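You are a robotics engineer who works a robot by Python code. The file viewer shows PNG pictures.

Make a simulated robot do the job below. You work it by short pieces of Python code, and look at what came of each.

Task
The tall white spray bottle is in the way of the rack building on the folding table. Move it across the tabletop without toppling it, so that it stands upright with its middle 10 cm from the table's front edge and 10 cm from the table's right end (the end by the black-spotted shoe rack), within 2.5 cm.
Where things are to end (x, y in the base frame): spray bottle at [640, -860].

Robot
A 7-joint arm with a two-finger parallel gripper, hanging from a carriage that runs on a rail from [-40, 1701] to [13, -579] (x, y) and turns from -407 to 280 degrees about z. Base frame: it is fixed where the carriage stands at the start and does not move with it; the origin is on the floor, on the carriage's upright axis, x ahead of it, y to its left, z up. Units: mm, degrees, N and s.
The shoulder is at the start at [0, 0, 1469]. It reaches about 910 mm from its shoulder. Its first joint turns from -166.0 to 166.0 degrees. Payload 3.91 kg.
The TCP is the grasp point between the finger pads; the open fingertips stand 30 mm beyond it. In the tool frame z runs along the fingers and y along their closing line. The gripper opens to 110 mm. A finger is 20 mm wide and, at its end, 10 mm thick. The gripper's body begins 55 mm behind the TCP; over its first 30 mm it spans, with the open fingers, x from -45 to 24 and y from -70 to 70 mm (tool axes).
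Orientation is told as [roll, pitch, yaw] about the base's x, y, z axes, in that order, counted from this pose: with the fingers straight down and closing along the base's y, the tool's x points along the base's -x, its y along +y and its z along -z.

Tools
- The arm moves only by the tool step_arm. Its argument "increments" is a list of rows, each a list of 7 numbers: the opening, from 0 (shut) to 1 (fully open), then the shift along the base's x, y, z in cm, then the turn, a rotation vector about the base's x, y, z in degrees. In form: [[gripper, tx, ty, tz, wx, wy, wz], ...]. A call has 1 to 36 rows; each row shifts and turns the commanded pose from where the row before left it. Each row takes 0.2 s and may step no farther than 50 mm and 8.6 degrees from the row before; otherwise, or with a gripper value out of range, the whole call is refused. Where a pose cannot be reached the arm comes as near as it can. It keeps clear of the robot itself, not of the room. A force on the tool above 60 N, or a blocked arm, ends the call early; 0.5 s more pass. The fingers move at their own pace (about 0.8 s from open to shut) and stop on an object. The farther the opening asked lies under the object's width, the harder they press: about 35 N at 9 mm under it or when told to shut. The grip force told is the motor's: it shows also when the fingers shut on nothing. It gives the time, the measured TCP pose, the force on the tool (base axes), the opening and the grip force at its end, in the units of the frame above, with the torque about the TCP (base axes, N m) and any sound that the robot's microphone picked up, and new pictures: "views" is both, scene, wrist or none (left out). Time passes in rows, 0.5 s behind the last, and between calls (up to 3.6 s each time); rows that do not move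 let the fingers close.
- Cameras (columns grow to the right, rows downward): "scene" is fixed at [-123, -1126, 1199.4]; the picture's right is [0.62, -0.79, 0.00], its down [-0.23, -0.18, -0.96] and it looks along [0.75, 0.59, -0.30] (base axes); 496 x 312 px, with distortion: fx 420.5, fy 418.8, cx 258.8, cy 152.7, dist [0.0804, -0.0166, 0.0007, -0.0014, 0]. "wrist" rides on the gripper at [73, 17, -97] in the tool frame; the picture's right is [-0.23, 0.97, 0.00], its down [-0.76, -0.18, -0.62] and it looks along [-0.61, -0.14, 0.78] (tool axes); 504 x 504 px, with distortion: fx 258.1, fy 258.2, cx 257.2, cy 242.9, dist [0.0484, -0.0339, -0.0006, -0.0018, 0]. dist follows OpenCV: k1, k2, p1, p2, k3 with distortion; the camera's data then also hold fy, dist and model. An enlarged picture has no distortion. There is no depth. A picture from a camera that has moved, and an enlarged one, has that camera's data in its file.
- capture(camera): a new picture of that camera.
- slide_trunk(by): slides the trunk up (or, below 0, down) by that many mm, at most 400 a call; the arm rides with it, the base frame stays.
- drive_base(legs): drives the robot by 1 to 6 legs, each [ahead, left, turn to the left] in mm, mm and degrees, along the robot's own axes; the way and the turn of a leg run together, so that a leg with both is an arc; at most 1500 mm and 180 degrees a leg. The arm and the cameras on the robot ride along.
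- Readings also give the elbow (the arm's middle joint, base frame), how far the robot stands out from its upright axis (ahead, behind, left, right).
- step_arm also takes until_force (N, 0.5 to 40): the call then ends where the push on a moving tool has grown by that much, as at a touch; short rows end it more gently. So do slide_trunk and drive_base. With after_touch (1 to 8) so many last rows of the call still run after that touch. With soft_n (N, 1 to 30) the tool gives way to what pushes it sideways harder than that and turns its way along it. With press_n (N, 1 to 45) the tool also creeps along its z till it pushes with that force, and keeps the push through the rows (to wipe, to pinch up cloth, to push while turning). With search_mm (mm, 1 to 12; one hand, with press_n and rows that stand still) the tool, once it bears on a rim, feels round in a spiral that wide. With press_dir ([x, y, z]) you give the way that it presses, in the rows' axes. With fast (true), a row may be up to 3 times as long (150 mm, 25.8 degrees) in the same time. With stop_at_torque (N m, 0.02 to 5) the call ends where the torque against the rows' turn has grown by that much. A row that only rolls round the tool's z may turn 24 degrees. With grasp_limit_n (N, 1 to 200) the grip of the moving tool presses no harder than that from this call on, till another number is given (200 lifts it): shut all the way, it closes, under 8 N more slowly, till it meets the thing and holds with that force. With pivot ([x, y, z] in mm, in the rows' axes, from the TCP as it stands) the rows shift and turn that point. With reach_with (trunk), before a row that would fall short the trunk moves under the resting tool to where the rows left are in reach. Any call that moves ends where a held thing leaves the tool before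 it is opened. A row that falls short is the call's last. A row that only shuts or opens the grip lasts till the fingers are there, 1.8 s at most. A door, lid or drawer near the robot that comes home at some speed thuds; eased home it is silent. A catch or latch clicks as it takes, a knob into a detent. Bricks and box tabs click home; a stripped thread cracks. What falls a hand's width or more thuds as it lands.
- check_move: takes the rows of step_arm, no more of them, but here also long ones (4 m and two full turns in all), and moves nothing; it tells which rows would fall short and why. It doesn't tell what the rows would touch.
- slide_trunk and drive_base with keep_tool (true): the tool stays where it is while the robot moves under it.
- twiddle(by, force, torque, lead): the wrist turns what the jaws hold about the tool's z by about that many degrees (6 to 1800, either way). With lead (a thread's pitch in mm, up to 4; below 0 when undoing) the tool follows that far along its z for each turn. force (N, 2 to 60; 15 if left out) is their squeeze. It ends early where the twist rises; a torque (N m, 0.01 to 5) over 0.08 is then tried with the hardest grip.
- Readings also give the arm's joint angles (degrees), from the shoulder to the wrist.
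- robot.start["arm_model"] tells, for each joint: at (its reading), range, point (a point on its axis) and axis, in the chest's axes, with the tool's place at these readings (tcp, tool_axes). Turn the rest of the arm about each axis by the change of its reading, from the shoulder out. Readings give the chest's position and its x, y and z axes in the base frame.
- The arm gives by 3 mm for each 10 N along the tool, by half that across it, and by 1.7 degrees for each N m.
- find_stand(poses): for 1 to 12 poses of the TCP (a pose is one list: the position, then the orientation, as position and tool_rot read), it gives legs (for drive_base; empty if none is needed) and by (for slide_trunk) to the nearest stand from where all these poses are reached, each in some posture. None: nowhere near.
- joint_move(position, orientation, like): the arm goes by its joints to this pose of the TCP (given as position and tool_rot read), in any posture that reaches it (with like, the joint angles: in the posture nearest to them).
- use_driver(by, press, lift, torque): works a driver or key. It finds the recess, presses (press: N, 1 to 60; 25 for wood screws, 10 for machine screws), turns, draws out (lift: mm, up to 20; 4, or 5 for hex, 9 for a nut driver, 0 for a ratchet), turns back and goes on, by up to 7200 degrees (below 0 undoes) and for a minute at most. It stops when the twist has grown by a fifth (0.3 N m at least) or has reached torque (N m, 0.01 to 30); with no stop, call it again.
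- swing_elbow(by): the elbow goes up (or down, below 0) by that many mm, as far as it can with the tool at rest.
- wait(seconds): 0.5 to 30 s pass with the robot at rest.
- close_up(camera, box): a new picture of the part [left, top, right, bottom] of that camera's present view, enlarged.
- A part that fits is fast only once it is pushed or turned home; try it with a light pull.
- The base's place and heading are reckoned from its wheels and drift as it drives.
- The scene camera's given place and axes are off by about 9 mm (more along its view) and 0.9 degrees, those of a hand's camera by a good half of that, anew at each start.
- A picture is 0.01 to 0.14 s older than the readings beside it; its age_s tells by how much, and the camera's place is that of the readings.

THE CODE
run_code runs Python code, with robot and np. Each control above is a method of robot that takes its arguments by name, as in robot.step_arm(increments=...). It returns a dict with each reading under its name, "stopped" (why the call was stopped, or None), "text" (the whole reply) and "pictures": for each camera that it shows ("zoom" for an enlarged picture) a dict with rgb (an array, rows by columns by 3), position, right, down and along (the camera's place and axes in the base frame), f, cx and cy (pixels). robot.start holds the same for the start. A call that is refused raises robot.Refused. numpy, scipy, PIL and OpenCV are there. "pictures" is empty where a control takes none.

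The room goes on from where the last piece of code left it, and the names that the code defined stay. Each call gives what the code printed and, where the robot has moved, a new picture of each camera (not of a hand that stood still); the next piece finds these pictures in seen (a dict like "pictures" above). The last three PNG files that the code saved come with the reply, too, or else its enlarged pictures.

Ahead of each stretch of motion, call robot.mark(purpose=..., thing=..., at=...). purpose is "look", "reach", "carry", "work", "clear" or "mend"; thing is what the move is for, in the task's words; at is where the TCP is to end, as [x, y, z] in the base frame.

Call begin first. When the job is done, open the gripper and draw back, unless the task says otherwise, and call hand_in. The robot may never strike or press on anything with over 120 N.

Request:
begin()

```text
The code runs in /workdir/runs/start0.
time: 0.0
position: [299.9, -362.2, 1052.9]
tool_rot: [0.0, 0.0, 0.0]
ft_force: [0.8, 0.3, 0.5]
wrist_torque: [-0.02, 0.01, 0.0]
width: 110.1
grip_force: 0.0
joint angles: [28.0, 19.6, 27.8, 98.0, -9.9, -115.2, -58.6]
elbow: [125.9, -88.5, 1145.7]
trunk travel left (down, up): [-391.0, 189.0]
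robot x, y, heading: [-0.4, -0.6, -0.0]
stands out: [354.0, 96.0, 96.0, 432.0]
chest position: [0.0, -0.4, 1469.1]
chest axes: [[1.0, 0.0, 0.0], [0.0, 1.0, 0.0], [0.0, 0.0, 1.0]]
at 0 s; pictures: scene, wrist
```

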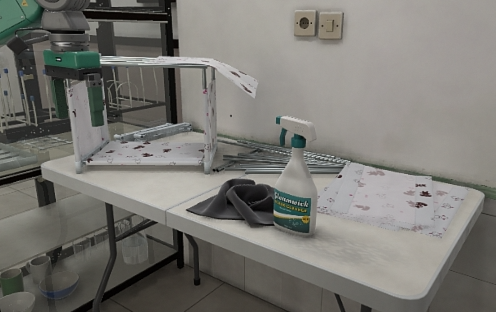

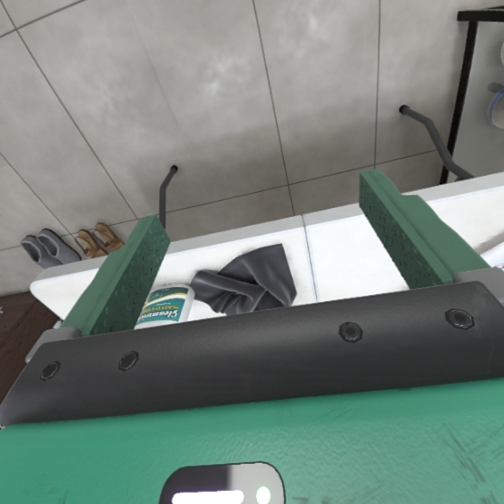

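```python
from PIL import Image
import cv2
print({k:v for k,v in robot.start.items() if k not in ('pictures','text')})
for c,p in robot.start['pictures'].items():
    print(c,{k:v for k,v in p.items() if k!='rgb'})
z1=robot.close_up(camera='scene',box=[230,100,370,245])
z2=robot.close_up(camera='scene',box=[160,90,496,312])
z3=robot.close_up(camera='wrist',box=[0,180,330,360])
for i,z in enumerate([z1,z2,z3]):
    p=z['pictures']['zoom'];print({k:v for k,v in p.items() if k!='rgb'},p['rgb'].shape)
    Image.fromarray(p['rgb']).save(f'z{i}.png')
```

```text
{'stopped': None, 'time': 0.0, 'position': [299.9, -362.2, 1052.9], 'tool_rot': [0.0, 0.0, 0.0], 'ft_force': [0.8, 0.3, 0.5], 'wrist_torque': [-0.02, 0.01, 0.0], 'width': 110.1, 'grip_force': 0.0, 'joint angles': [28.0, 19.6, 27.8, 98.0, -9.9, -115.2, -58.6], 'elbow': [125.9, -88.5, 1145.7], 'trunk travel left (down, up)': [-391.0, 189.0], 'robot x, y, heading': [-0.4, -0.6, -0.0], 'stands out': [354.0, 96.0, 96.0, 432.0], 'chest position': [0.0, -0.4, 1469.1], 'chest axes': [[1.0, 0.0, 0.0], [0.0, 1.0, 0.0], [0.0, 0.0, 1.0]], 'arm_model': {'at': [27.95, 19.58, 27.81, 98.04, -9.93, -115.17, -58.63], 'range': [[-164.0, 164.0], [-66.0, 124.0], [-147.0, 147.0], [2.0, 147.0], [-164.0, 164.0], [-115.0, 115.0], [-172.0, 172.0]], 'point': [[0.0, 0.0, 102.8], [0.0, 0.0, 0.0], [31.6, -16.8, -100.5], [124.7, -86.0, -323.9], [190.3, -181.2, -310.5], [300.6, -362.2, -210.9], [300.6, -362.2, -280.9]], 'axis': [[0.0, 0.0, -1.0], [-0.4687, -0.8833, 0.0], [0.296, -0.1571, -0.9422], [-0.8029, -0.5753, -0.1563], [0.471, -0.7729, 0.4252], [-0.8539, -0.5205, -0.0002], [0.0002, 0.0001, -1.0]], 'slides': [False, False, False, False, False, False, False], 'tcp': [300.6, -362.2, -415.9], 'tool_axes': [[-1.0, 0.0, -0.0002], [0.0, 1.0, 0.0001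], [0.0002, 0.0001, -1.0]]}}
scene {'position': array([ -123. , -1126. ,  1199.4]), 'right': array([ 0.6154, -0.7882,  0.    ]), 'down': array([-0.2336, -0.1823, -0.9551]), 'along': array([ 0.7528,  0.5877, -0.2963]), 'f': 420.5, 'cx': 258.8, 'cy': 152.7, 'fy': 418.8, 'dist': array([ 0.0804, -0.0166,  0.0007, -0.0014,  0.    ]), 'model': 'radial', 'age_s': 0.05}
wrist {'position': array([ 227.6, -345.8, 1150.8]), 'right': array([0.2267, 0.9739, 0.0021]), 'down': array([ 0.7602, -0.1783,  0.6247]), 'along': array([ 0.6088, -0.1401, -0.7809]), 'f': 258.1, 'cx': 257.2, 'cy': 242.9, 'fy': 258.2, 'dist': array([ 0.0484, -0.0339, -0.0006, -0.0018,  0.    ]), 'model': 'radial', 'age_s': 0.044}
{'position': array([ -123. , -1126. ,  1199.4]), 'right': array([ 0.6154, -0.7882,  0.    ]), 'down': array([-0.2336, -0.1823, -0.9551]), 'along': array([ 0.7528,  0.5877, -0.2963]), 'f': 902.8, 'cx': 159.9, 'cy': 113.4, 'age_s': 0.05} (312, 496, 3)
{'position': array([ -123. , -1126. ,  1199.4]), 'right': array([ 0.6154, -0.7882,  0.    ]), 'down': array([-0.2336, -0.1823, -0.9551]), 'along': array([ 0.7528,  0.5877, -0.2963]), 'f': 593.8, 'cx': 153.3, 'cy': 88.5, 'age_s': 0.05} (312, 496, 3)
{'position': array([ 227.6, -345.8, 1150.8]), 'right': array([0.2267, 0.9739, 0.0021]), 'down': array([ 0.7602, -0.1783,  0.6247]), 'along': array([ 0.6088, -0.1401, -0.7809]), 'f': 399.1, 'cx': 391.6, 'cy': 210.6, 'age_s': 0.044} (504, 504, 3)
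at 0 s; pictures: z0.png, z1.png, z2.png
```

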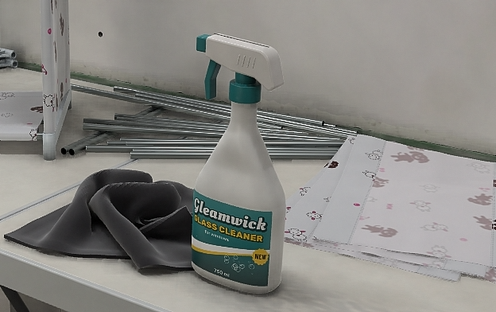

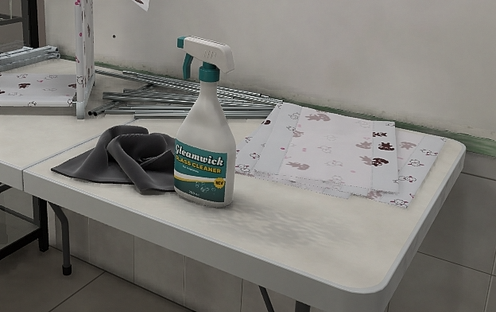

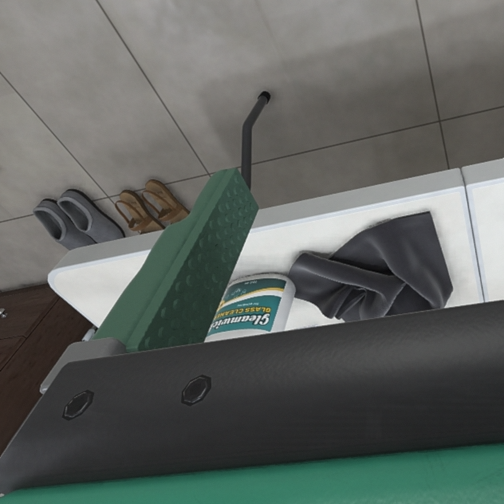

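```python
def ray(p,u,v):
    if 'dist' in p:
        K=np.array([[p['f'],0,p['cx']],[0,p.get('fy',p['f']),p['cy']],[0,0,1]])
        x,y=cv2.undistortPoints(np.array([[[u,v]]],float),K,np.array(p['dist']))[0,0]
    else:
        x,y=(u-p['cx'])/p['f'],(v-p['cy'])/p['f']
    d=np.array(p['along'])+x*np.array(p['right'])+y*np.array(p['down'])
    return np.array(p['position'],float),d/np.linalg.norm(d)
def onz(p,u,v,z):
    o,d=ray(p,u,v);return o+d*(z-o[2])/d[2]
def tri(*rs):
    A=np.zeros((3,3));b=np.zeros(3)
    for o,d in rs:
        M=np.eye(3)-np.outer(d,d);A+=M;b+=M@o
    X=np.linalg.solve(A,b)
    return X,[np.linalg.norm(np.cross(X-o,d)) for o,d in rs]
def proj(p,X):
    X=np.atleast_2d(X)-np.array(p['position'])
    c=np.stack([X@np.array(p[k]) for k in('right','down','along')],1)
    K=np.array([[p['f'],0,p['cx']],[0,p.get('fy',p['f']),p['cy']],[0,0,1]])
    return cv2.projectPoints(c.astype(float),np.zeros(3),np.zeros(3),K,np.array(p.get('dist',np.zeros(5))))[0][:,0]
def zoom(cam,box,name,s=2):
    p=robot.close_up(camera=cam,box=box)['pictures']['zoom']
    im=cv2.resize(p['rgb'],None,fx=s,fy=s,interpolation=cv2.INTER_CUBIC)
    q=dict(p);q['rgb']=im;q['f']=p['f']*s;q['cx']=(p['cx']+.5)*s-.5;q['cy']=(p['cy']+.5)*s-.5
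    Image.fromarray(im).save(name);return q
np.set_printoptions(precision=1,suppress=True)
S0=robot.start['pictures']['scene'];W0=robot.start['pictures']['wrist']
a=zoom('scene',[150,160,330,260],'a.png')
b=zoom('wrist',[120,190,330,340],'b.png')
c=zoom('scene',[250,108,350,170],'c.png')
```

```text
at 0 s; pictures: a.png, b.png, c.png
```

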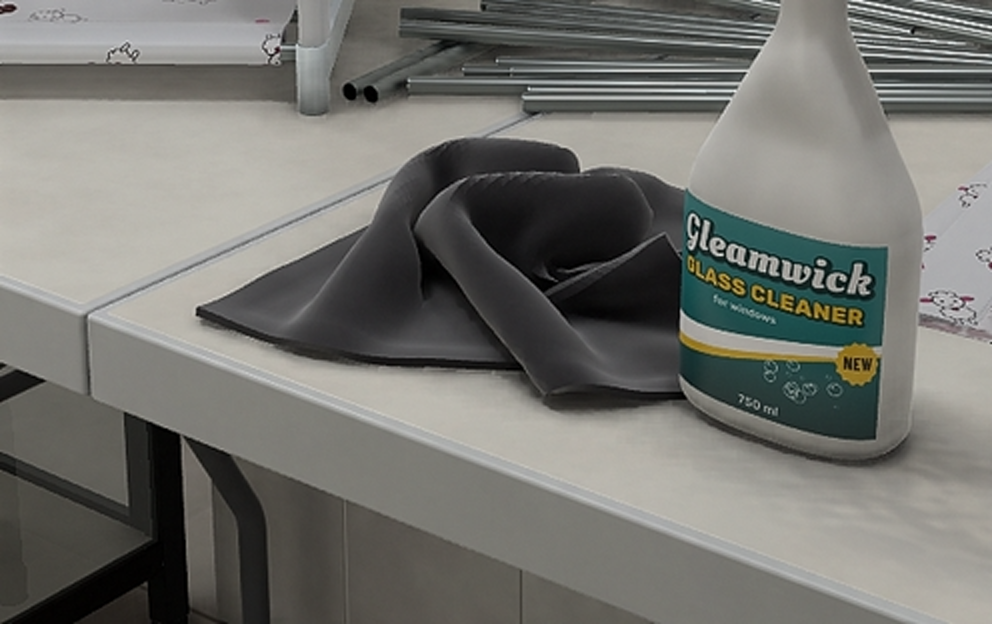

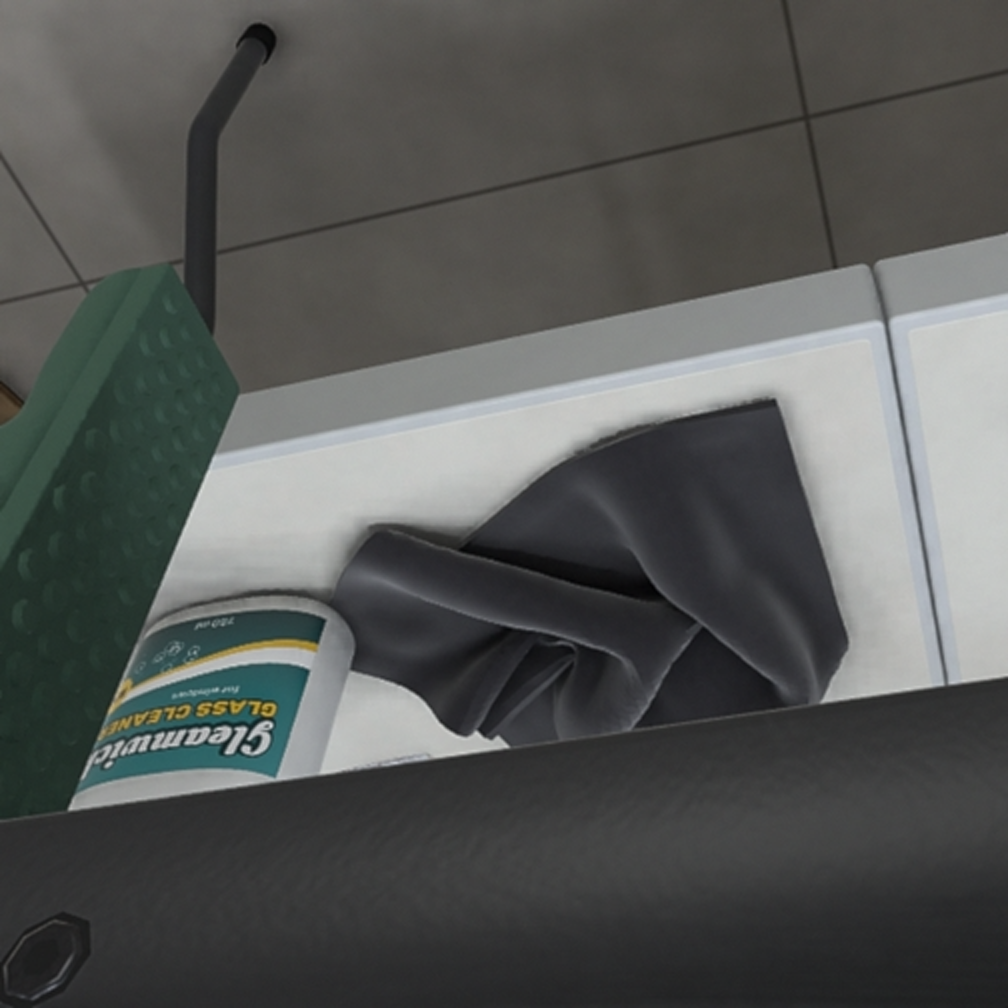

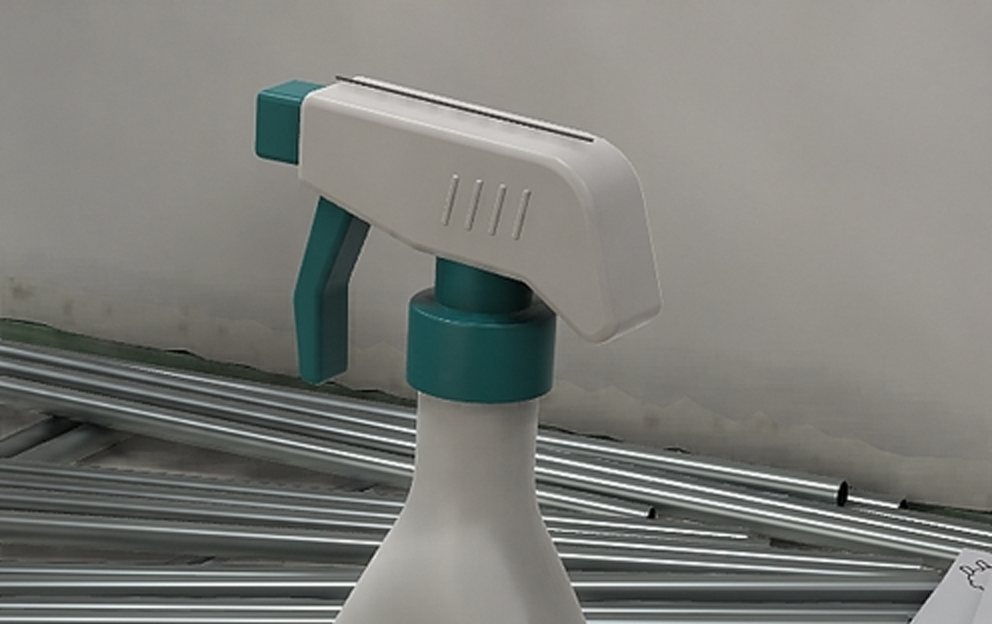

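```python
for n,pa,pb in [('cloth corner',(197,309),(775,402)),('seam top',(86,313),(886,321)),('seam bottom',(87,396),(872,265)),('750',(758,405),(214,624)),('label TL',(686,190),(277,777)),('for windows',(744,310),(205,693))]:
    print(n,*tri(ray(a,*pa),ray(b,*pb)))
for z in (720,730,740,750):
    print(z,'front',onz(a,86,313,z),onz(a,930,620,z),'| w',onz(b,886,321,z),onz(b,215,456,z), 'corner',onz(S0,420,299,z),onz(S0,484,193,z),onz(W0,30,288,z))
d=zoom('scene',[330,170,496,312],'d.png')
e=zoom('scene',[230,108,360,245],'e.png')
```

```text
cloth corner [ 550.3 -368.8  742.4] [np.float64(7.270939288601202), np.float64(7.270939288601418)]
seam top [ 525.9 -318.6  734.4] [np.float64(7.1047294125511), np.float64(7.104729412551017)]
seam bottom [ 525.  -318.1  692. ] [np.float64(8.400610493215959), np.float64(8.40061049321629)]
750 [ 608.7 -643.6  757.3] [np.float64(7.648352452541562), np.float64(7.64835245254172)]
label TL [ 620.4 -596.8  838.6] [np.float64(8.147875766187981), np.float64(8.147875766187997)]
for windows [ 608.5 -635.5  798.4] [np.float64(7.723758618766874), np.float64(7.723758618766935)]
720 front [ 534.8 -298.4  720. ] [ 551.7 -755.8  720. ] | w [ 545.  -319.6  720. ] [ 550.3 -627.3  720. ] corner [ 572.4 -950.3  720. ] [1185.5 -931.8  720. ] [ 574.6 -989.9  720. ]
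730 front [ 521.1 -315.7  730. ] [ 537.6 -763.5  730. ] | w [ 537.6 -320.2  730. ] [ 542.8 -620.7  730. ] corner [ 557.9 -954.   730. ] [1158.2 -935.8  730. ] [ 566.5 -974.9  730. ]
740 front [ 507.3 -333.   740. ] [ 523.5 -771.2  740. ] | w [ 530.2 -320.9  740. ] [ 535.3 -614.2  740. ] corner [ 543.4 -957.7  740. ] [1130.9 -939.9  740. ] [ 558.4 -960.   740. ]
750 front [ 493.6 -350.2  750. ] [ 509.5 -779.   750. ] | w [ 522.9 -321.5  750. ] [ 527.8 -607.7  750. ] corner [ 528.9 -961.3  750. ] [1103.6 -943.9  750. ] [ 550.4 -945.   750. ]
at 0 s; pictures: d.png, e.png
```

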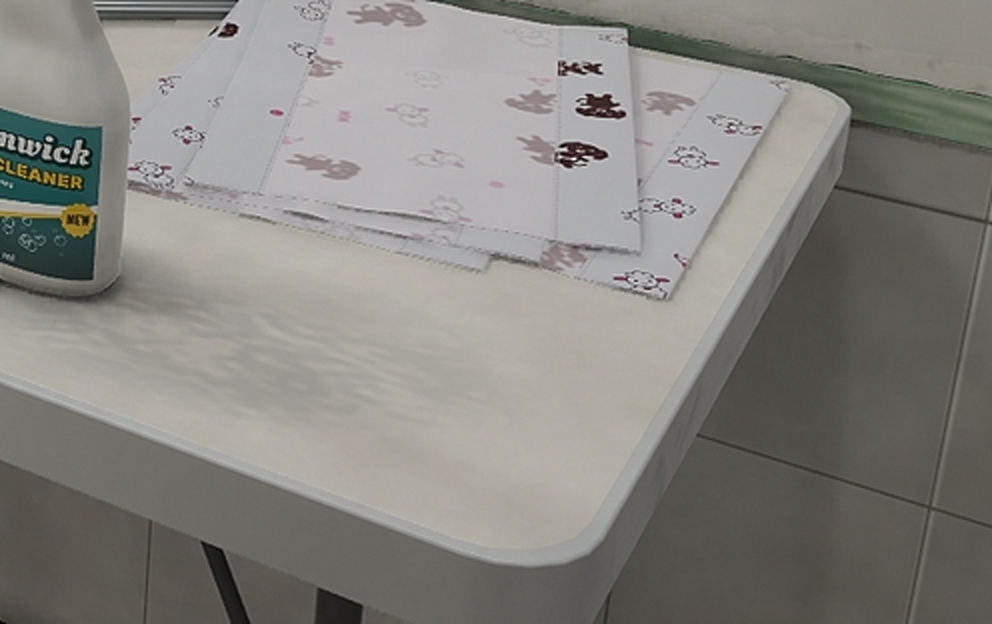

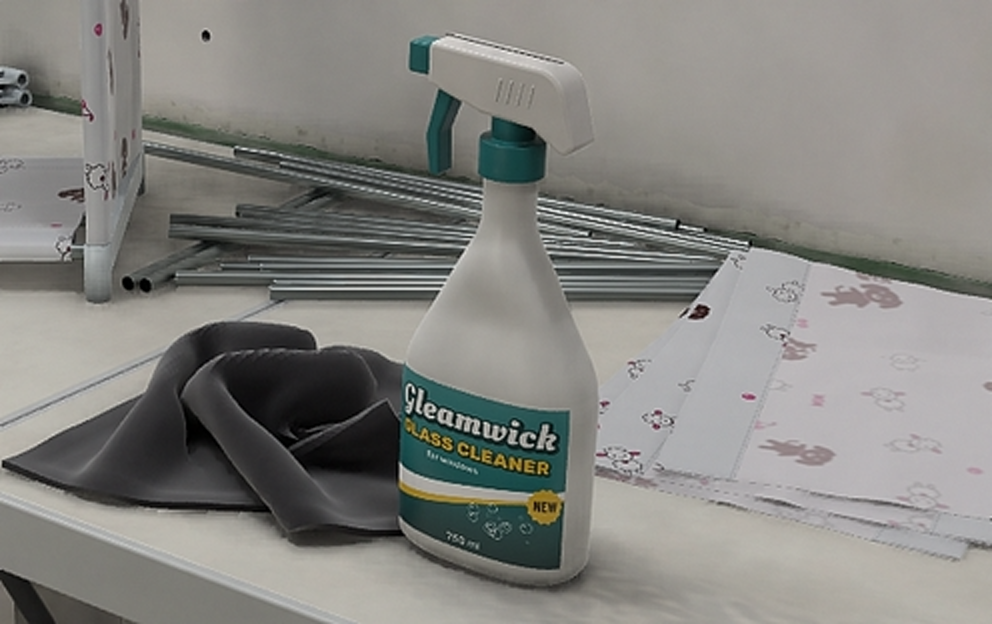

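```python
from scipy.optimize import least_squares
from scipy.spatial.transform import Rotation as R
def adj(p,x):
    q=dict(p);Rm=R.from_rotvec(np.radians(x[3:6])).as_matrix()
    q['position']=np.array(p['position'])+x[:3]
    for k in('right','down','along'):q[k]=Rm@np.array(p[k])
    return q
M=[((197,309),(775,402)),((86,313),(886,321)),((87,396),(872,265)),((758,405),(214,624)),((686,190),(277,777)),((744,310),(205,693))]
th=np.arctan2(53,2280);nx=np.array([np.cos(th),np.sin(th),0]);ny=np.array([-np.sin(th),np.cos(th),0]);G=np.array([640,-860,0.])
def res(x):
    xs,xw,zt=x[:6],x[6:12],x[12];P=x[13:].reshape(-1,3)
    A,B,D=adj(a,xs),adj(b,xw),adj(d,xs);r=[]
    for (pa,pb),X in zip(M,P):
        r+=list((proj(A,X)[0]-pa)/3)+list((proj(B,X)[0]-pb)/3)
    r.append((P[1,2]-zt+2)/2);r.append((P[0,2]-zt-4)/2)
    for cam,uv in [(A,(86,315)),(A,(925,622)),(B,(886,321)),(B,(215,456)),(D,(0,383)),(D,(440,553))]:
        r.append(((onz(cam,*uv,zt-2)-G)@nx+100)/3)
    for uv in [(610,525),(838,125)]:
        r.append(((onz(D,*uv,zt-2)-G)@ny+100)/3)
    r+=list(xs[:3]/6)+list(xs[3:]/.55)+list(xw[:3]/3)+list(xw[3:]/.3)
    return np.array(r)
P0=np.array([tri(ray(a,*pa),ray(b,*pb))[0] for pa,pb in M])
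s=least_squares(res,np.r_[np.zeros(12),740,P0.ravel()]);print(s.x[:13],s.x[13:].reshape(-1,3),s.fun)
xs=s.x[:6];zt=s.x[12];C=adj(c,xs);E=adj(e,xs)
for uv in [(402,540),(440,568),(500,586),(545,590),(583,570)]:print('base',onz(E,*uv,zt))
def onx(p,u,v,x):
    o,dd=ray(p,u,v);return o+dd*(x-o[0])/dd[0]
for X in (635,645):
  for n,uv in [('collar bot',(479,385)),('collar top',(483,305)),('top front',(338,77)),('top back',(594,140)),('nozzle',(275,120)),('tail',(632,325)),('trigger tip',(322,378))]:
    print(X,n,onx(C,*uv,X))
for rot in ([0,0,-90],[0,0,90]):
    print(robot.find_stand(poses=[[640,-640,1080]+rot,[640,-640,995]+rot,[640,-860,995]+rot,[640,-860,1090]+rot])['text'])
```

```text
[  0.7  -0.1   5.7  -0.1  -0.4  -0.4  -0.2  -0.1  -1.4   0.1   0.1  -0.
 741.2] [[ 554.5 -370.5  745.6]
 [ 529.3 -320.8  738.8]
 [ 528.7 -320.2  696.3]
 [ 613.5 -645.7  759.7]
 [ 625.5 -599.1  840.9]
 [ 613.3 -637.8  800.7]] [-0.2  0.4  0.   0.3 -0.4  0.1 -0.1  0.4  0.4 -0.3  0.1 -0.5 -0.   0.1
 -0.   0.1  0.2 -0.4  0.  -0.5  0.  -0.1  0.  -0.1 -0.2  0.2  0.1  1.4
  0.3 -0.4 -0.1 -1.3 -0.8  0.8  0.1 -0.   0.9 -0.2 -0.7 -0.6 -0.1 -0.
 -0.5  0.2  0.4 -0. ]
base [ 624.6 -600.3  741.2]
base [ 611.3 -633.7  741.2]
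base [ 614.2 -668.2  741.2]
base [ 624.7 -688.2  741.2]
base [ 654.8 -692.4  741.2]
635 collar bot [ 635.  -653.6  948.9]
635 collar top [ 635.  -653.9  967.3]
635 top front [ 635.  -614.1 1013. ]
635 top back [ 635.  -680.3 1008.1]
635 nozzle [ 635.  -597.3 1000.9]
635 tail [ 635.  -691.6  969.2]
635 trigger tip [ 635.  -611.7  943. ]
645 collar bot [ 645.  -647.4  945.5]
645 collar top [ 645.  -647.7  964.1]
645 top front [ 645.  -607.4 1010.4]
645 top back [ 645.  -674.4 1005.5]
645 nozzle [ 645.  -590.3  998.2]
645 tail [ 645.  -685.8  966.1]
645 trigger tip [ 645.  -604.9  939.5]
legs: None
by: None
legs: None
by: None
at 0 s; pictures: scene, wrist
```

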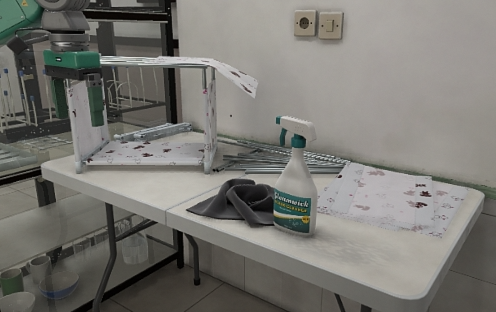

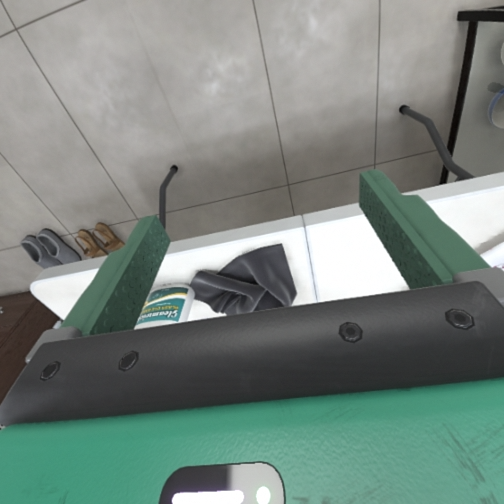

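```python
def rot(theta,yaw,extra=0):
    return R.from_euler('z',extra,degrees=True)*R.from_euler('x',-theta,degrees=True)*R.from_euler('z',yaw,degrees=True)
for yaw in (90,-90):
  for t in (15,25,35):
    r=list(map(float,rot(t,yaw).as_euler('xyz',degrees=True)))
    o=robot.find_stand(poses=[[643,-643,1070]+r,[643,-643,998]+r,[640,-855,998]+r,[640,-830,1070]+r])
    print(yaw,t,np.array(r),o['text'].replace('\n',' '))
am=robot.start['arm_model']
def fk(q):
    Rm=np.eye(3);t=np.zeros(3);pts=[]
    for i in range(7):
        p=np.array(am['point'][i]);ax=np.array(am['axis'][i]);ax=ax/np.linalg.norm(ax)
        pts.append(Rm@p+t)
        Ri=R.from_rotvec(ax*np.radians(q[i]-am['at'][i])).as_matrix()
        t=t+Rm@(p-Ri@p);Rm=Rm@Ri
    return Rm@np.array(am['tcp'])+t,Rm,pts
for q4 in (2,10,20,30,40,50,60):
    q=list(am['at']);q[3]=q4;print(q4,np.linalg.norm(fk(q)[2][5]))
# head heading from the level ridge line and label
for z in (1008,):print(onz(C,338,77,z),onz(C,594,140,z))
print(onz(E,405,366,841),onz(E,569,411,841))
```

```text
90 15 [-0. 15. 90.] legs: [[13.4, -575.5, 0.0]] by: -300.0
90 25 [-0. 25. 90.] legs: [[13.4, -575.5, 0.0]] by: -200.0
90 35 [-0. 35. 90.] legs: [[13.4, -575.5, 0.0]] by: -200.0
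-90 15 [ -0. -15. -90.] legs: [[13.4, -575.5, 0.0]] by: -300.0
-90 25 [ -0. -25. -90.] legs: [[13.4, -575.5, 0.0]] by: -200.0
-90 35 [ -0. -35. -90.] legs: [[13.4, -575.5, 0.0]] by: -200.0
2 701.1639923871895
10 703.8408077370957
20 702.3660147447945
30 695.5471522652383
40 683.4361565629999
50 666.1252758278031
60 643.7463751486674
[ 654.6 -600.9 1008. ] [ 635.4 -680.  1008. ]
[ 622. -602.  841.] [ 623.9 -697.8  841. ]
at 0 s; pictures: scene, wrist
```

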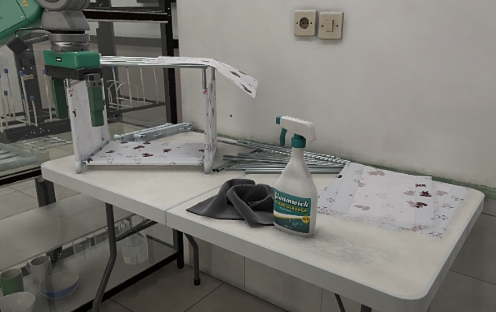

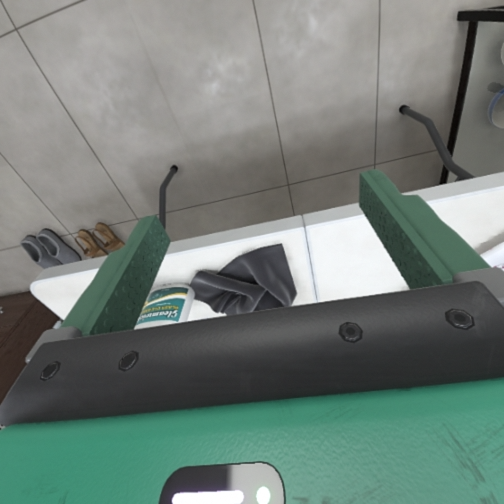

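```python
robot.mark(purpose='reach',thing='spray bottle',at=[643,-643,1000])
o=robot.drive_base(legs=[[13.4-154,-577-3.6,45]])
print(o['text'])
```

```text
time: 3.2
position: [483.5, -616.2, 1052.6]
tool_rot: [-0.1, 0.1, 45.5]
ft_force: [0.3, -1.0, -0.1]
wrist_torque: [0.04, 0.01, 0.0]
width: 110.1
grip_force: 0.0
joint angles: [28.0, 19.6, 27.8, 98.0, -9.9, -115.2, -58.6]
elbow: [164.4, -545.3, 1146.3]
trunk travel left (down, up): [-391.0, 189.0]
robot x, y, heading: [14.0, -576.2, 45.6]
stands out: [353.0, 96.0, 95.0, 433.0]
chest position: [12.9, -577.1, 1468.6]
chest axes: [[0.7009, 0.7132, -0.0005], [-0.7132, 0.7009, -0.0007], [-0.0001, 0.0008, 1.0]]
cut short: leg 1
at 3 s; pictures: scene, wrist
```

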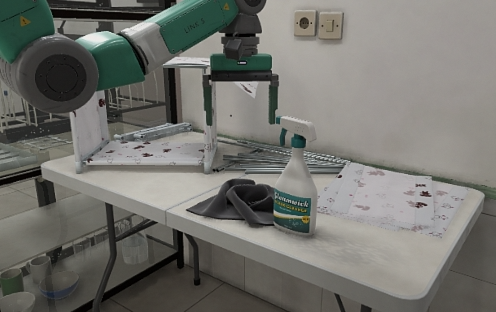

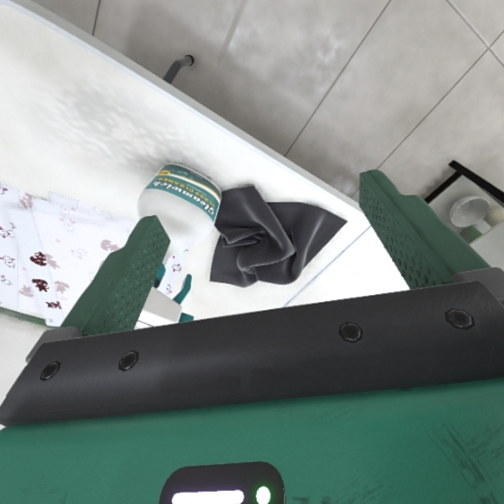

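```python
cur=o
W1=seen['wrist']
f=zoom('wrist',[90,150,270,330],'f.png')
def path(cur,wps,grip,step=30,astep=6):
    # smooth eased path through waypoints [(pos,Rot)], as increments
    from scipy.interpolate import PchipInterpolator
    from scipy.spatial.transform import Slerp
    P=np.array([cur['position']]+[w[0] for w in wps],float)
    Rs=R.concatenate([R.from_euler('xyz',cur['tool_rot'],degrees=True)]+[w[1] for w in wps])
    seg=[max(np.linalg.norm(P[i+1]-P[i])/step,np.degrees((Rs[i+1]*Rs[i].inv()).magnitude())/astep) for i in range(len(P)-1)]
    s=np.r_[0,np.cumsum(seg)];n=max(2,int(np.ceil(s[-1]*1.35)))
    u=np.linspace(0,1,n+1);u=np.clip((.35*u+.65*(3*u**2-2*u**3))*s[-1],0,s[-1])
    X=PchipInterpolator(s,P)(u);Q=Slerp(s,Rs)(u)
    return [[grip]+list(map(float,(X[i+1]-X[i])/10))+list(map(float,(Q[i+1]*Q[i].inv()).as_rotvec(degrees=True))) for i in range(n)]
rows=path(cur,[([638,-612,1068],rot(25,90))],0.75)
print(len(rows),robot.check_move(increments=rows)['text'])
```

```text
12 every row is in reach
at 3 s; pictures: scene, wrist, f.png
```

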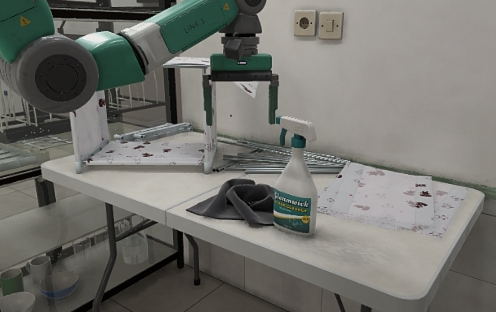

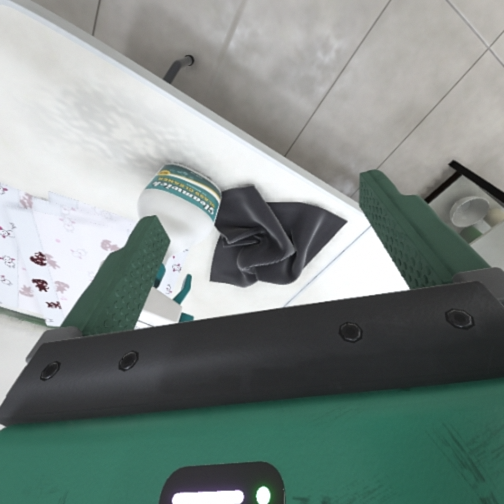

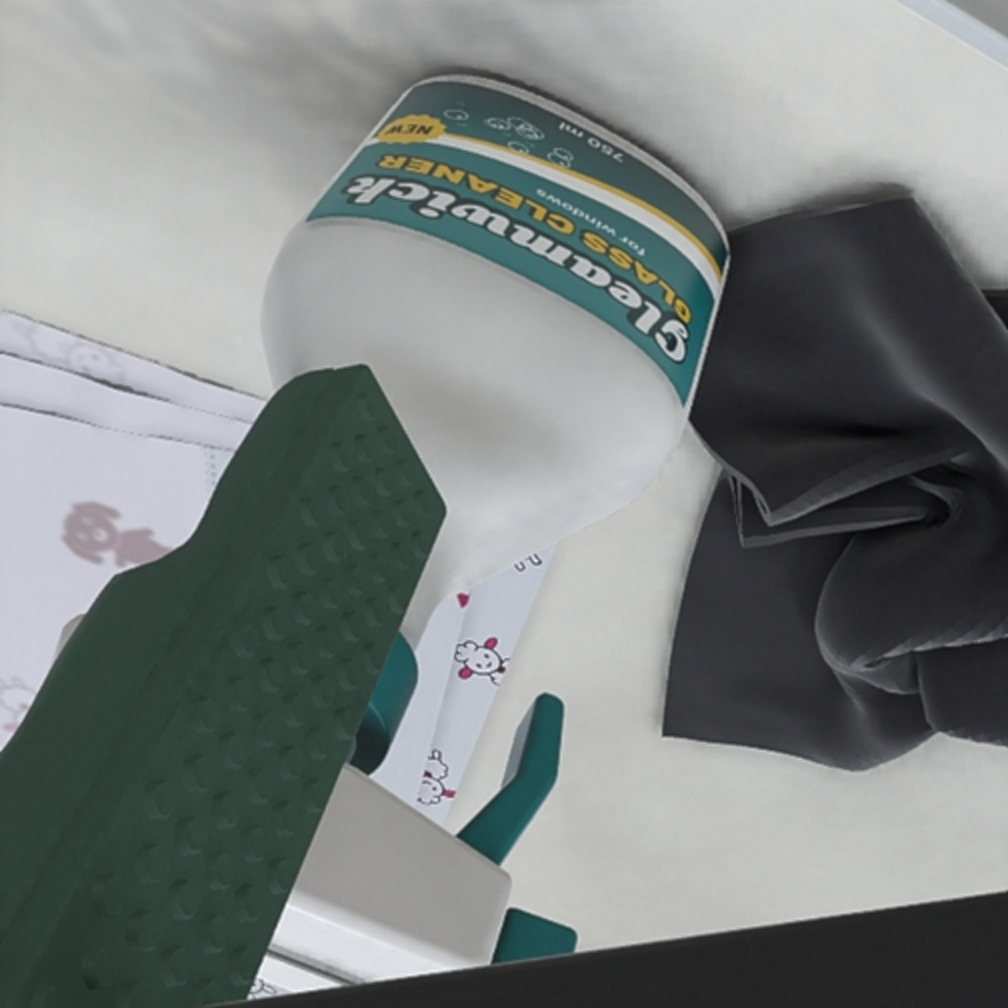

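```python
A=adj(a,xs)
for n,cam,pa,pb in [('750',A,(758,405),(591,141)),('TL',E,(405,366),(686,405)),('TR',E,(569,411),(306,221)),('NEW',A,(858,365),(410,130)),('nozzle low',C,(257,155),(575,929)),('head low',C,(301,180),(510,877))]:
    print(n,*tri(ray(cam,*pa),ray(f,*pb)))
robot.mark(purpose='reach',thing='spray bottle',at=[643,-643,1000])
cur=robot.step_arm(increments=rows);print(cur['text'])
```

```text
750 [ 617.5 -644.7  758.2] [np.float64(1.2764858875461804), np.float64(1.2764858875458966)]
TL [ 631.5 -596.4  836.9] [np.float64(0.9761403574849256), np.float64(0.9761403574848174)]
TR [ 630.6 -695.3  838.9] [np.float64(1.4383340515656586), np.float64(1.4383340515658043)]
NEW [ 625.8 -687.1  786.4] [np.float64(1.3254092955723347), np.float64(1.3254092955719947)]
nozzle low [ 637.4 -592.2  992.4] [np.float64(1.385157986092989), np.float64(1.385157986092971)]
head low [ 633.9 -606.8  989.4] [np.float64(1.2978170193645089), np.float64(1.2978170193645002)]
time: 6.1
position: [635.5, -612.6, 1069.1]
tool_rot: [0.0, 25.1, 89.8]
ft_force: [0.7, 1.3, -0.4]
wrist_torque: [0.02, 0.0, -0.01]
width: 83.1
grip_force: 0.1
joint angles: [37.8, 45.5, 6.6, 52.3, -29.9, -98.0, -90.9]
elbow: [291.1, -542.1, 1244.9]
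joints allow a turn about the tool's z of: [270.0, -90.0]
trunk travel left (down, up): [-391.0, 189.0]
robot x, y, heading: [10.6, -574.4, 45.5]
stands out: [537.0, 100.0, 99.0, 521.0]
chest position: [13.0, -574.8, 1469.6]
chest axes: [[0.7013, 0.7129, -0.0001], [-0.7129, 0.7013, 0.0], [0.0001, 0.0, 1.0]]
at 6 s; pictures: scene, wrist
```

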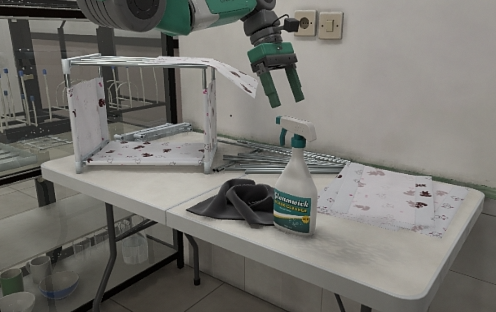

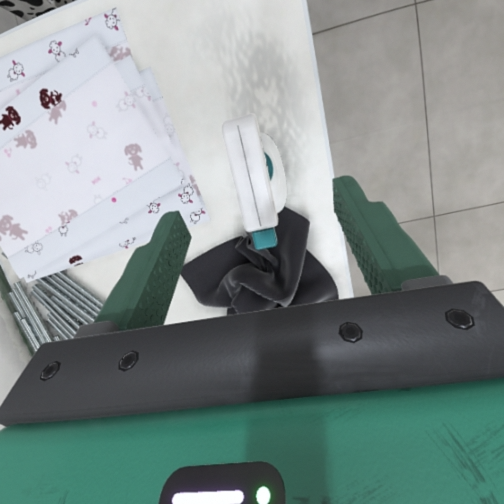

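```python
W2=seen['wrist']
g=zoom('wrist',[175,100,335,260],'g.png')
h=zoom('scene',[230,60,360,160],'h.png')
print(g['position'])
```

```text
[ 619.  -636.9 1188.4]
at 6 s; pictures: g.png, h.png
```

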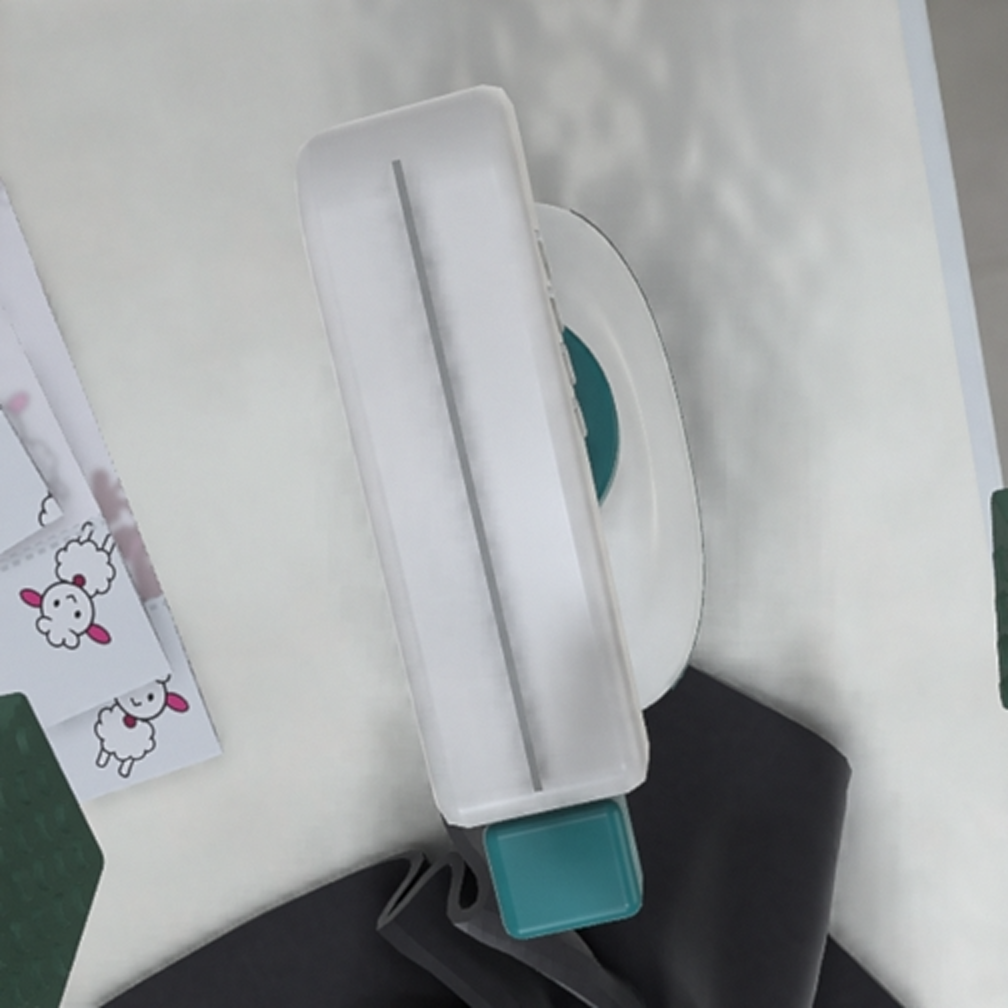

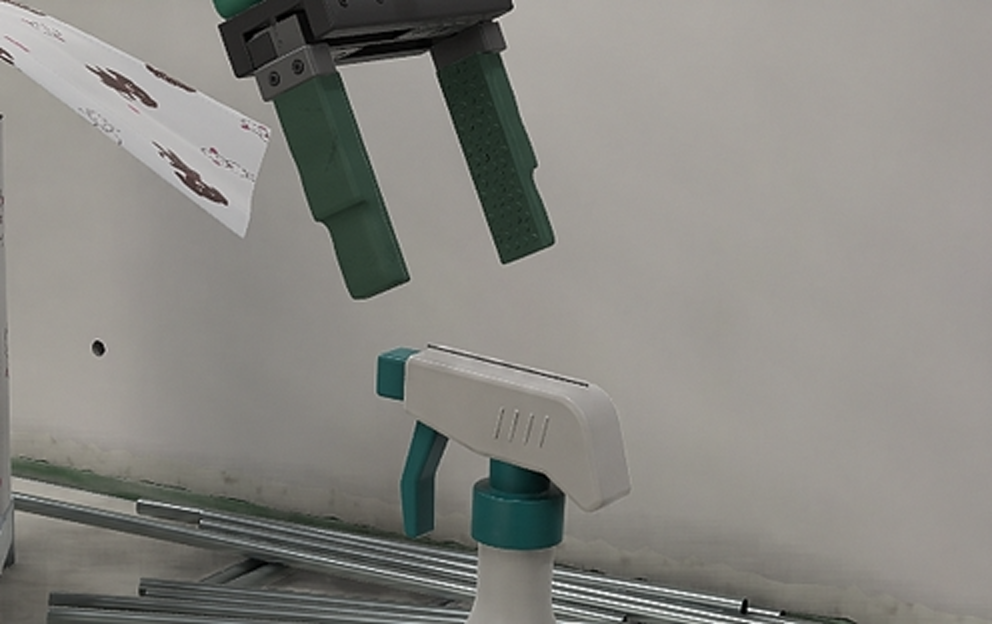

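```python
H=adj(h,xs);xw=s.x[6:12]
R0=np.diag([-1,1,-1.])
def tool(cur,p):return np.array(cur['position'])+R.from_euler('xyz',cur['tool_rot'],degrees=True).as_matrix()@R0@np.array(p,float)
for sx in(-10,10):
  for sy in(-41.5,41.5):
    X=tool(cur,[sx,sy,30]);print(X,proj(H,X),proj(W2,X))
r1=tri(ray(C,338,77),ray(g,537,790));r2=tri(ray(C,594,140),ray(g,396,160));print(r1,r2)
print('width',onz(g,430,770,1004),onz(g,646,745,1004))
print('collar',onx(C,479,385,r1[0][0]),onx(C,483,305,r1[0][0]),onz(g,619,425,962))
print('head lower edge',[onx(C,*uv,r1[0][0]-12) for uv in[(301,180),(420,250),(520,280),(585,340)]])
print('body',onz(g,537,203,830),onz(g,645,707,830),onz(g,692,440,830))
print('front',onz(W2,306,5,739),onz(W2,332,170,739),onz(W2,353,295,739),'end',onz(W2,0,34,739),onz(W2,75,3,739))
print('sheets',[onz(W2,*uv,742) for uv in[(116,8),(151,69),(209,222)]])
```

```text
[ 677.  -616.4 1037.7] [[500.8 260.9]] [[195.3 232.1]]
[ 594.  -616.1 1037.7] [[367.  294.1]] [[333.3 205. ]]
[ 676.9 -634.5 1046.2] [[544.  243.1]] [[181.9 204.2]]
[ 593.9 -634.2 1046.2] [[411.4 275.5]] [[331.5 172.1]]
(array([ 640.8, -609. , 1011.4]), [np.float64(0.9937636850384773), np.float64(0.9937636850385235)]) (array([ 641.7, -675.9, 1006.2]), [np.float64(0.4085283907555587), np.float64(0.4085283907556358)])
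width [ 652.8 -611.7 1004. ] [ 627.9 -609.6 1004. ]
collar [ 640.8 -650.   947. ] [ 640.8 -650.3  965.5] [ 625.2 -646.2  962. ]
head lower edge [array([ 628.8, -609. ,  989.9]), array([ 628.8, -641.1,  978.9]), array([ 628.8, -667. ,  976.4]), array([ 628.8, -683.8,  965.8])]
body [ 636.6 -698.2  830. ] [ 634.9 -592.2  830. ] [ 614.4 -645.4  830. ]
front [ 542.2 -862.5  739. ] [ 538.6 -631.6  739. ] [ 533.5 -406.4  739. ] end [1026.6 -960.3  739. ] [ 880.4 -959.2  739. ]
sheets [array([ 816.6, -931.4,  742. ]), array([ 788.6, -840. ,  742. ]), array([ 761.2, -589.3,  742. ])]
at 6 s; pictures: none, as the robot has not moved
```

```python
GP=np.array([641.3,-643.3,1001]);GR=rot(25,90,0.8)
robot.mark(purpose='reach',thing='spray bottle',at=GP.tolist())
cur=robot.slide_trunk(by=-150,keep_tool=True);print(cur['text'])
rows=path(cur,[(GP,GR)],0.55,step=16)
ck=robot.check_move(increments=rows+[[.55,0,-2,2,0,0,0],[.55,0,-19.4,0,0,0,0],[.55,0,0,-2.5,0,0,0]])['text'];print(ck)
if cur['stopped'] is None and 'every row' in ck:
    cur=robot.step_arm(increments=rows);print(cur['text'])
```

```text
time: 8.9
position: [637.1, -611.4, 1069.8]
tool_rot: [-0.1, 24.9, 89.8]
ft_force: [0.3, -0.8, 0.0]
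wrist_torque: [-0.01, -0.01, 0.02]
width: 83.1
grip_force: 0.0
joint angles: [37.0, 52.1, 7.2, 65.7, -34.1, -115.1, -101.2]
elbow: [314.8, -537.0, 1129.8]
trunk travel left (down, up): [-241.0, 339.0]
robot x, y, heading: [10.6, -574.4, 45.5]
stands out: [536.0, 100.0, 99.0, 522.0]
chest position: [13.0, -575.0, 1319.0]
chest axes: [[0.7013, 0.7129, 0.0], [-0.7129, 0.7013, 0.0], [0.0, 0.0, 1.0]]
every row is in reach
time: 10.7
position: [641.3, -643.9, 1001.3]
tool_rot: [0.0, 24.9, 90.7]
ft_force: [0.6, -0.5, 0.5]
wrist_torque: [-0.05, -0.02, 0.0]
width: 60.2
grip_force: 0.0
joint angles: [39.8, 48.2, 7.8, 61.0, -32.2, -106.1, -100.3]
elbow: [303.7, -553.0, 1109.7]
joints allow a turn about the tool's z of: [280.0, -80.0]
trunk travel left (down, up): [-241.0, 339.0]
robot x, y, heading: [10.6, -574.4, 45.5]
stands out: [516.0, 100.0, 100.0, 539.0]
chest position: [13.0, -575.0, 1319.1]
chest axes: [[0.7013, 0.7129, 0.0], [-0.7129, 0.7013, -0.0001], [-0.0001, 0.0, 1.0]]
at 11 s; pictures: scene, wrist
```

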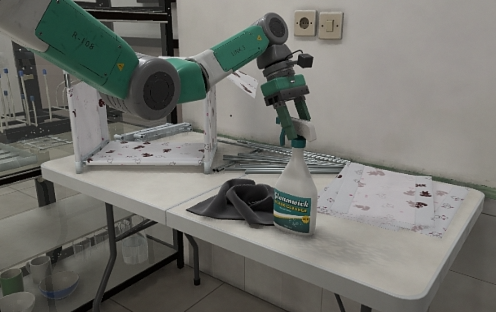

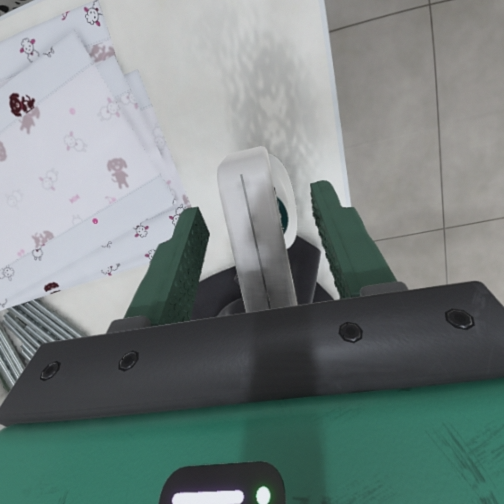

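```python
W3=seen['wrist'];print(onz(W3,242,175,1006.2),onz(W3,268,305,1010.5))
robot.mark(purpose='reach',thing='spray bottle',at=GP.tolist())
cur=robot.step_arm(increments=[[0,0,0,0,0,0,0]]);print(cur['text'])
h=zoom('scene',[230,90,360,245],'h.png')
```

```text
[ 641.8 -674.3 1006.2] [ 641.3 -614.7 1010.5]
time: 11.5
position: [641.3, -643.6, 1001.4]
tool_rot: [-0.4, 24.9, 90.5]
ft_force: [1.1, -1.0, 0.4]
mean force: [0.75, -0.09, -0.04]
wrist_torque: [-0.02, -0.15, -0.03]
width: 23.8
grip_force: 35.5
joint angles: [39.8, 48.0, 7.8, 61.4, -32.2, -106.0, -100.1]
elbow: [298.2, -550.8, 1106.6]
joints allow a turn about the tool's z of: [280.0, -80.0]
trunk travel left (down, up): [-241.0, 339.0]
robot x, y, heading: [10.6, -574.4, 45.5]
stands out: [515.0, 100.0, 100.0, 534.0]
chest position: [13.0, -575.1, 1319.1]
chest axes: [[0.7013, 0.7129, 0.0], [-0.7129, 0.7013, -0.0001], [-0.0001, 0.0001, 1.0]]
at 12 s; pictures: scene, wrist, h.png
```

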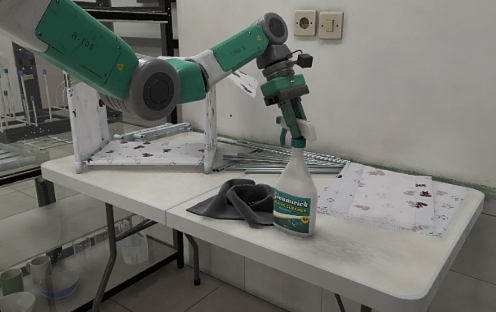

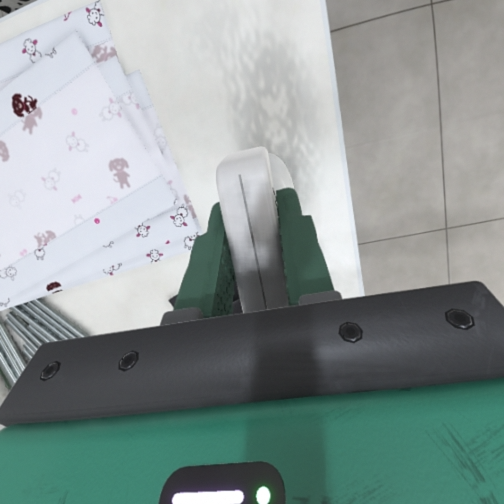

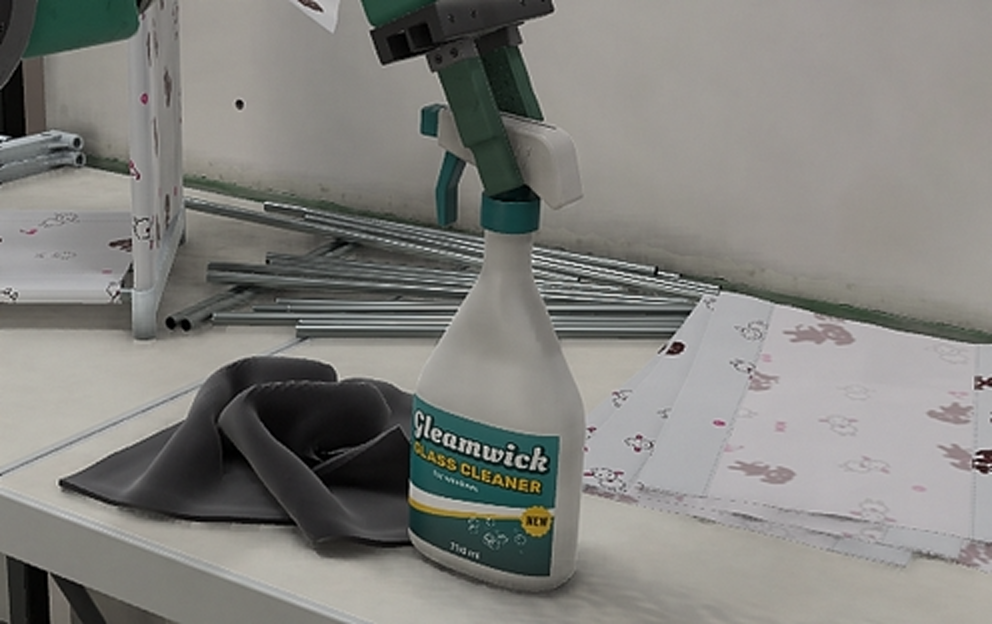

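```python
PL=np.array([640.5,-857.5,1001.3])
robot.mark(purpose='carry',thing='spray bottle',at=PL.tolist())
rows=path(cur,[([641.3,-652,1019],GR),([641,-750,1028],GR),([640.5,-850,1020],GR),(PL+[0,0,10],GR)],0,step=20)
print(len(rows))
cur=robot.step_arm(increments=rows);print(cur['text'])
h=zoom('scene',[270,110,470,300],'h.png')
```

```text
16
time: 16.0
position: [641.0, -856.7, 1010.5]
tool_rot: [0.6, 25.1, 91.4]
ft_force: [0.7, -0.2, -7.1]
wrist_torque: [-0.04, -0.02, -0.01]
width: 23.8
grip_force: 35.3
joint angles: [59.2, 55.6, 8.6, 48.7, -30.7, -94.2, -115.5]
elbow: [315.6, -655.3, 1151.9]
joints allow a turn about the tool's z of: [300.0, -60.0]
trunk travel left (down, up): [-241.0, 339.0]
robot x, y, heading: [10.6, -574.4, 45.5]
stands out: [360.0, 97.0, 99.0, 683.0]
chest position: [12.5, -574.8, 1319.1]
chest axes: [[0.7013, 0.7129, -0.0002], [-0.7129, 0.7013, 0.0005], [0.0005, -0.0002, 1.0]]
at 16 s; pictures: scene, wrist, h.png
```

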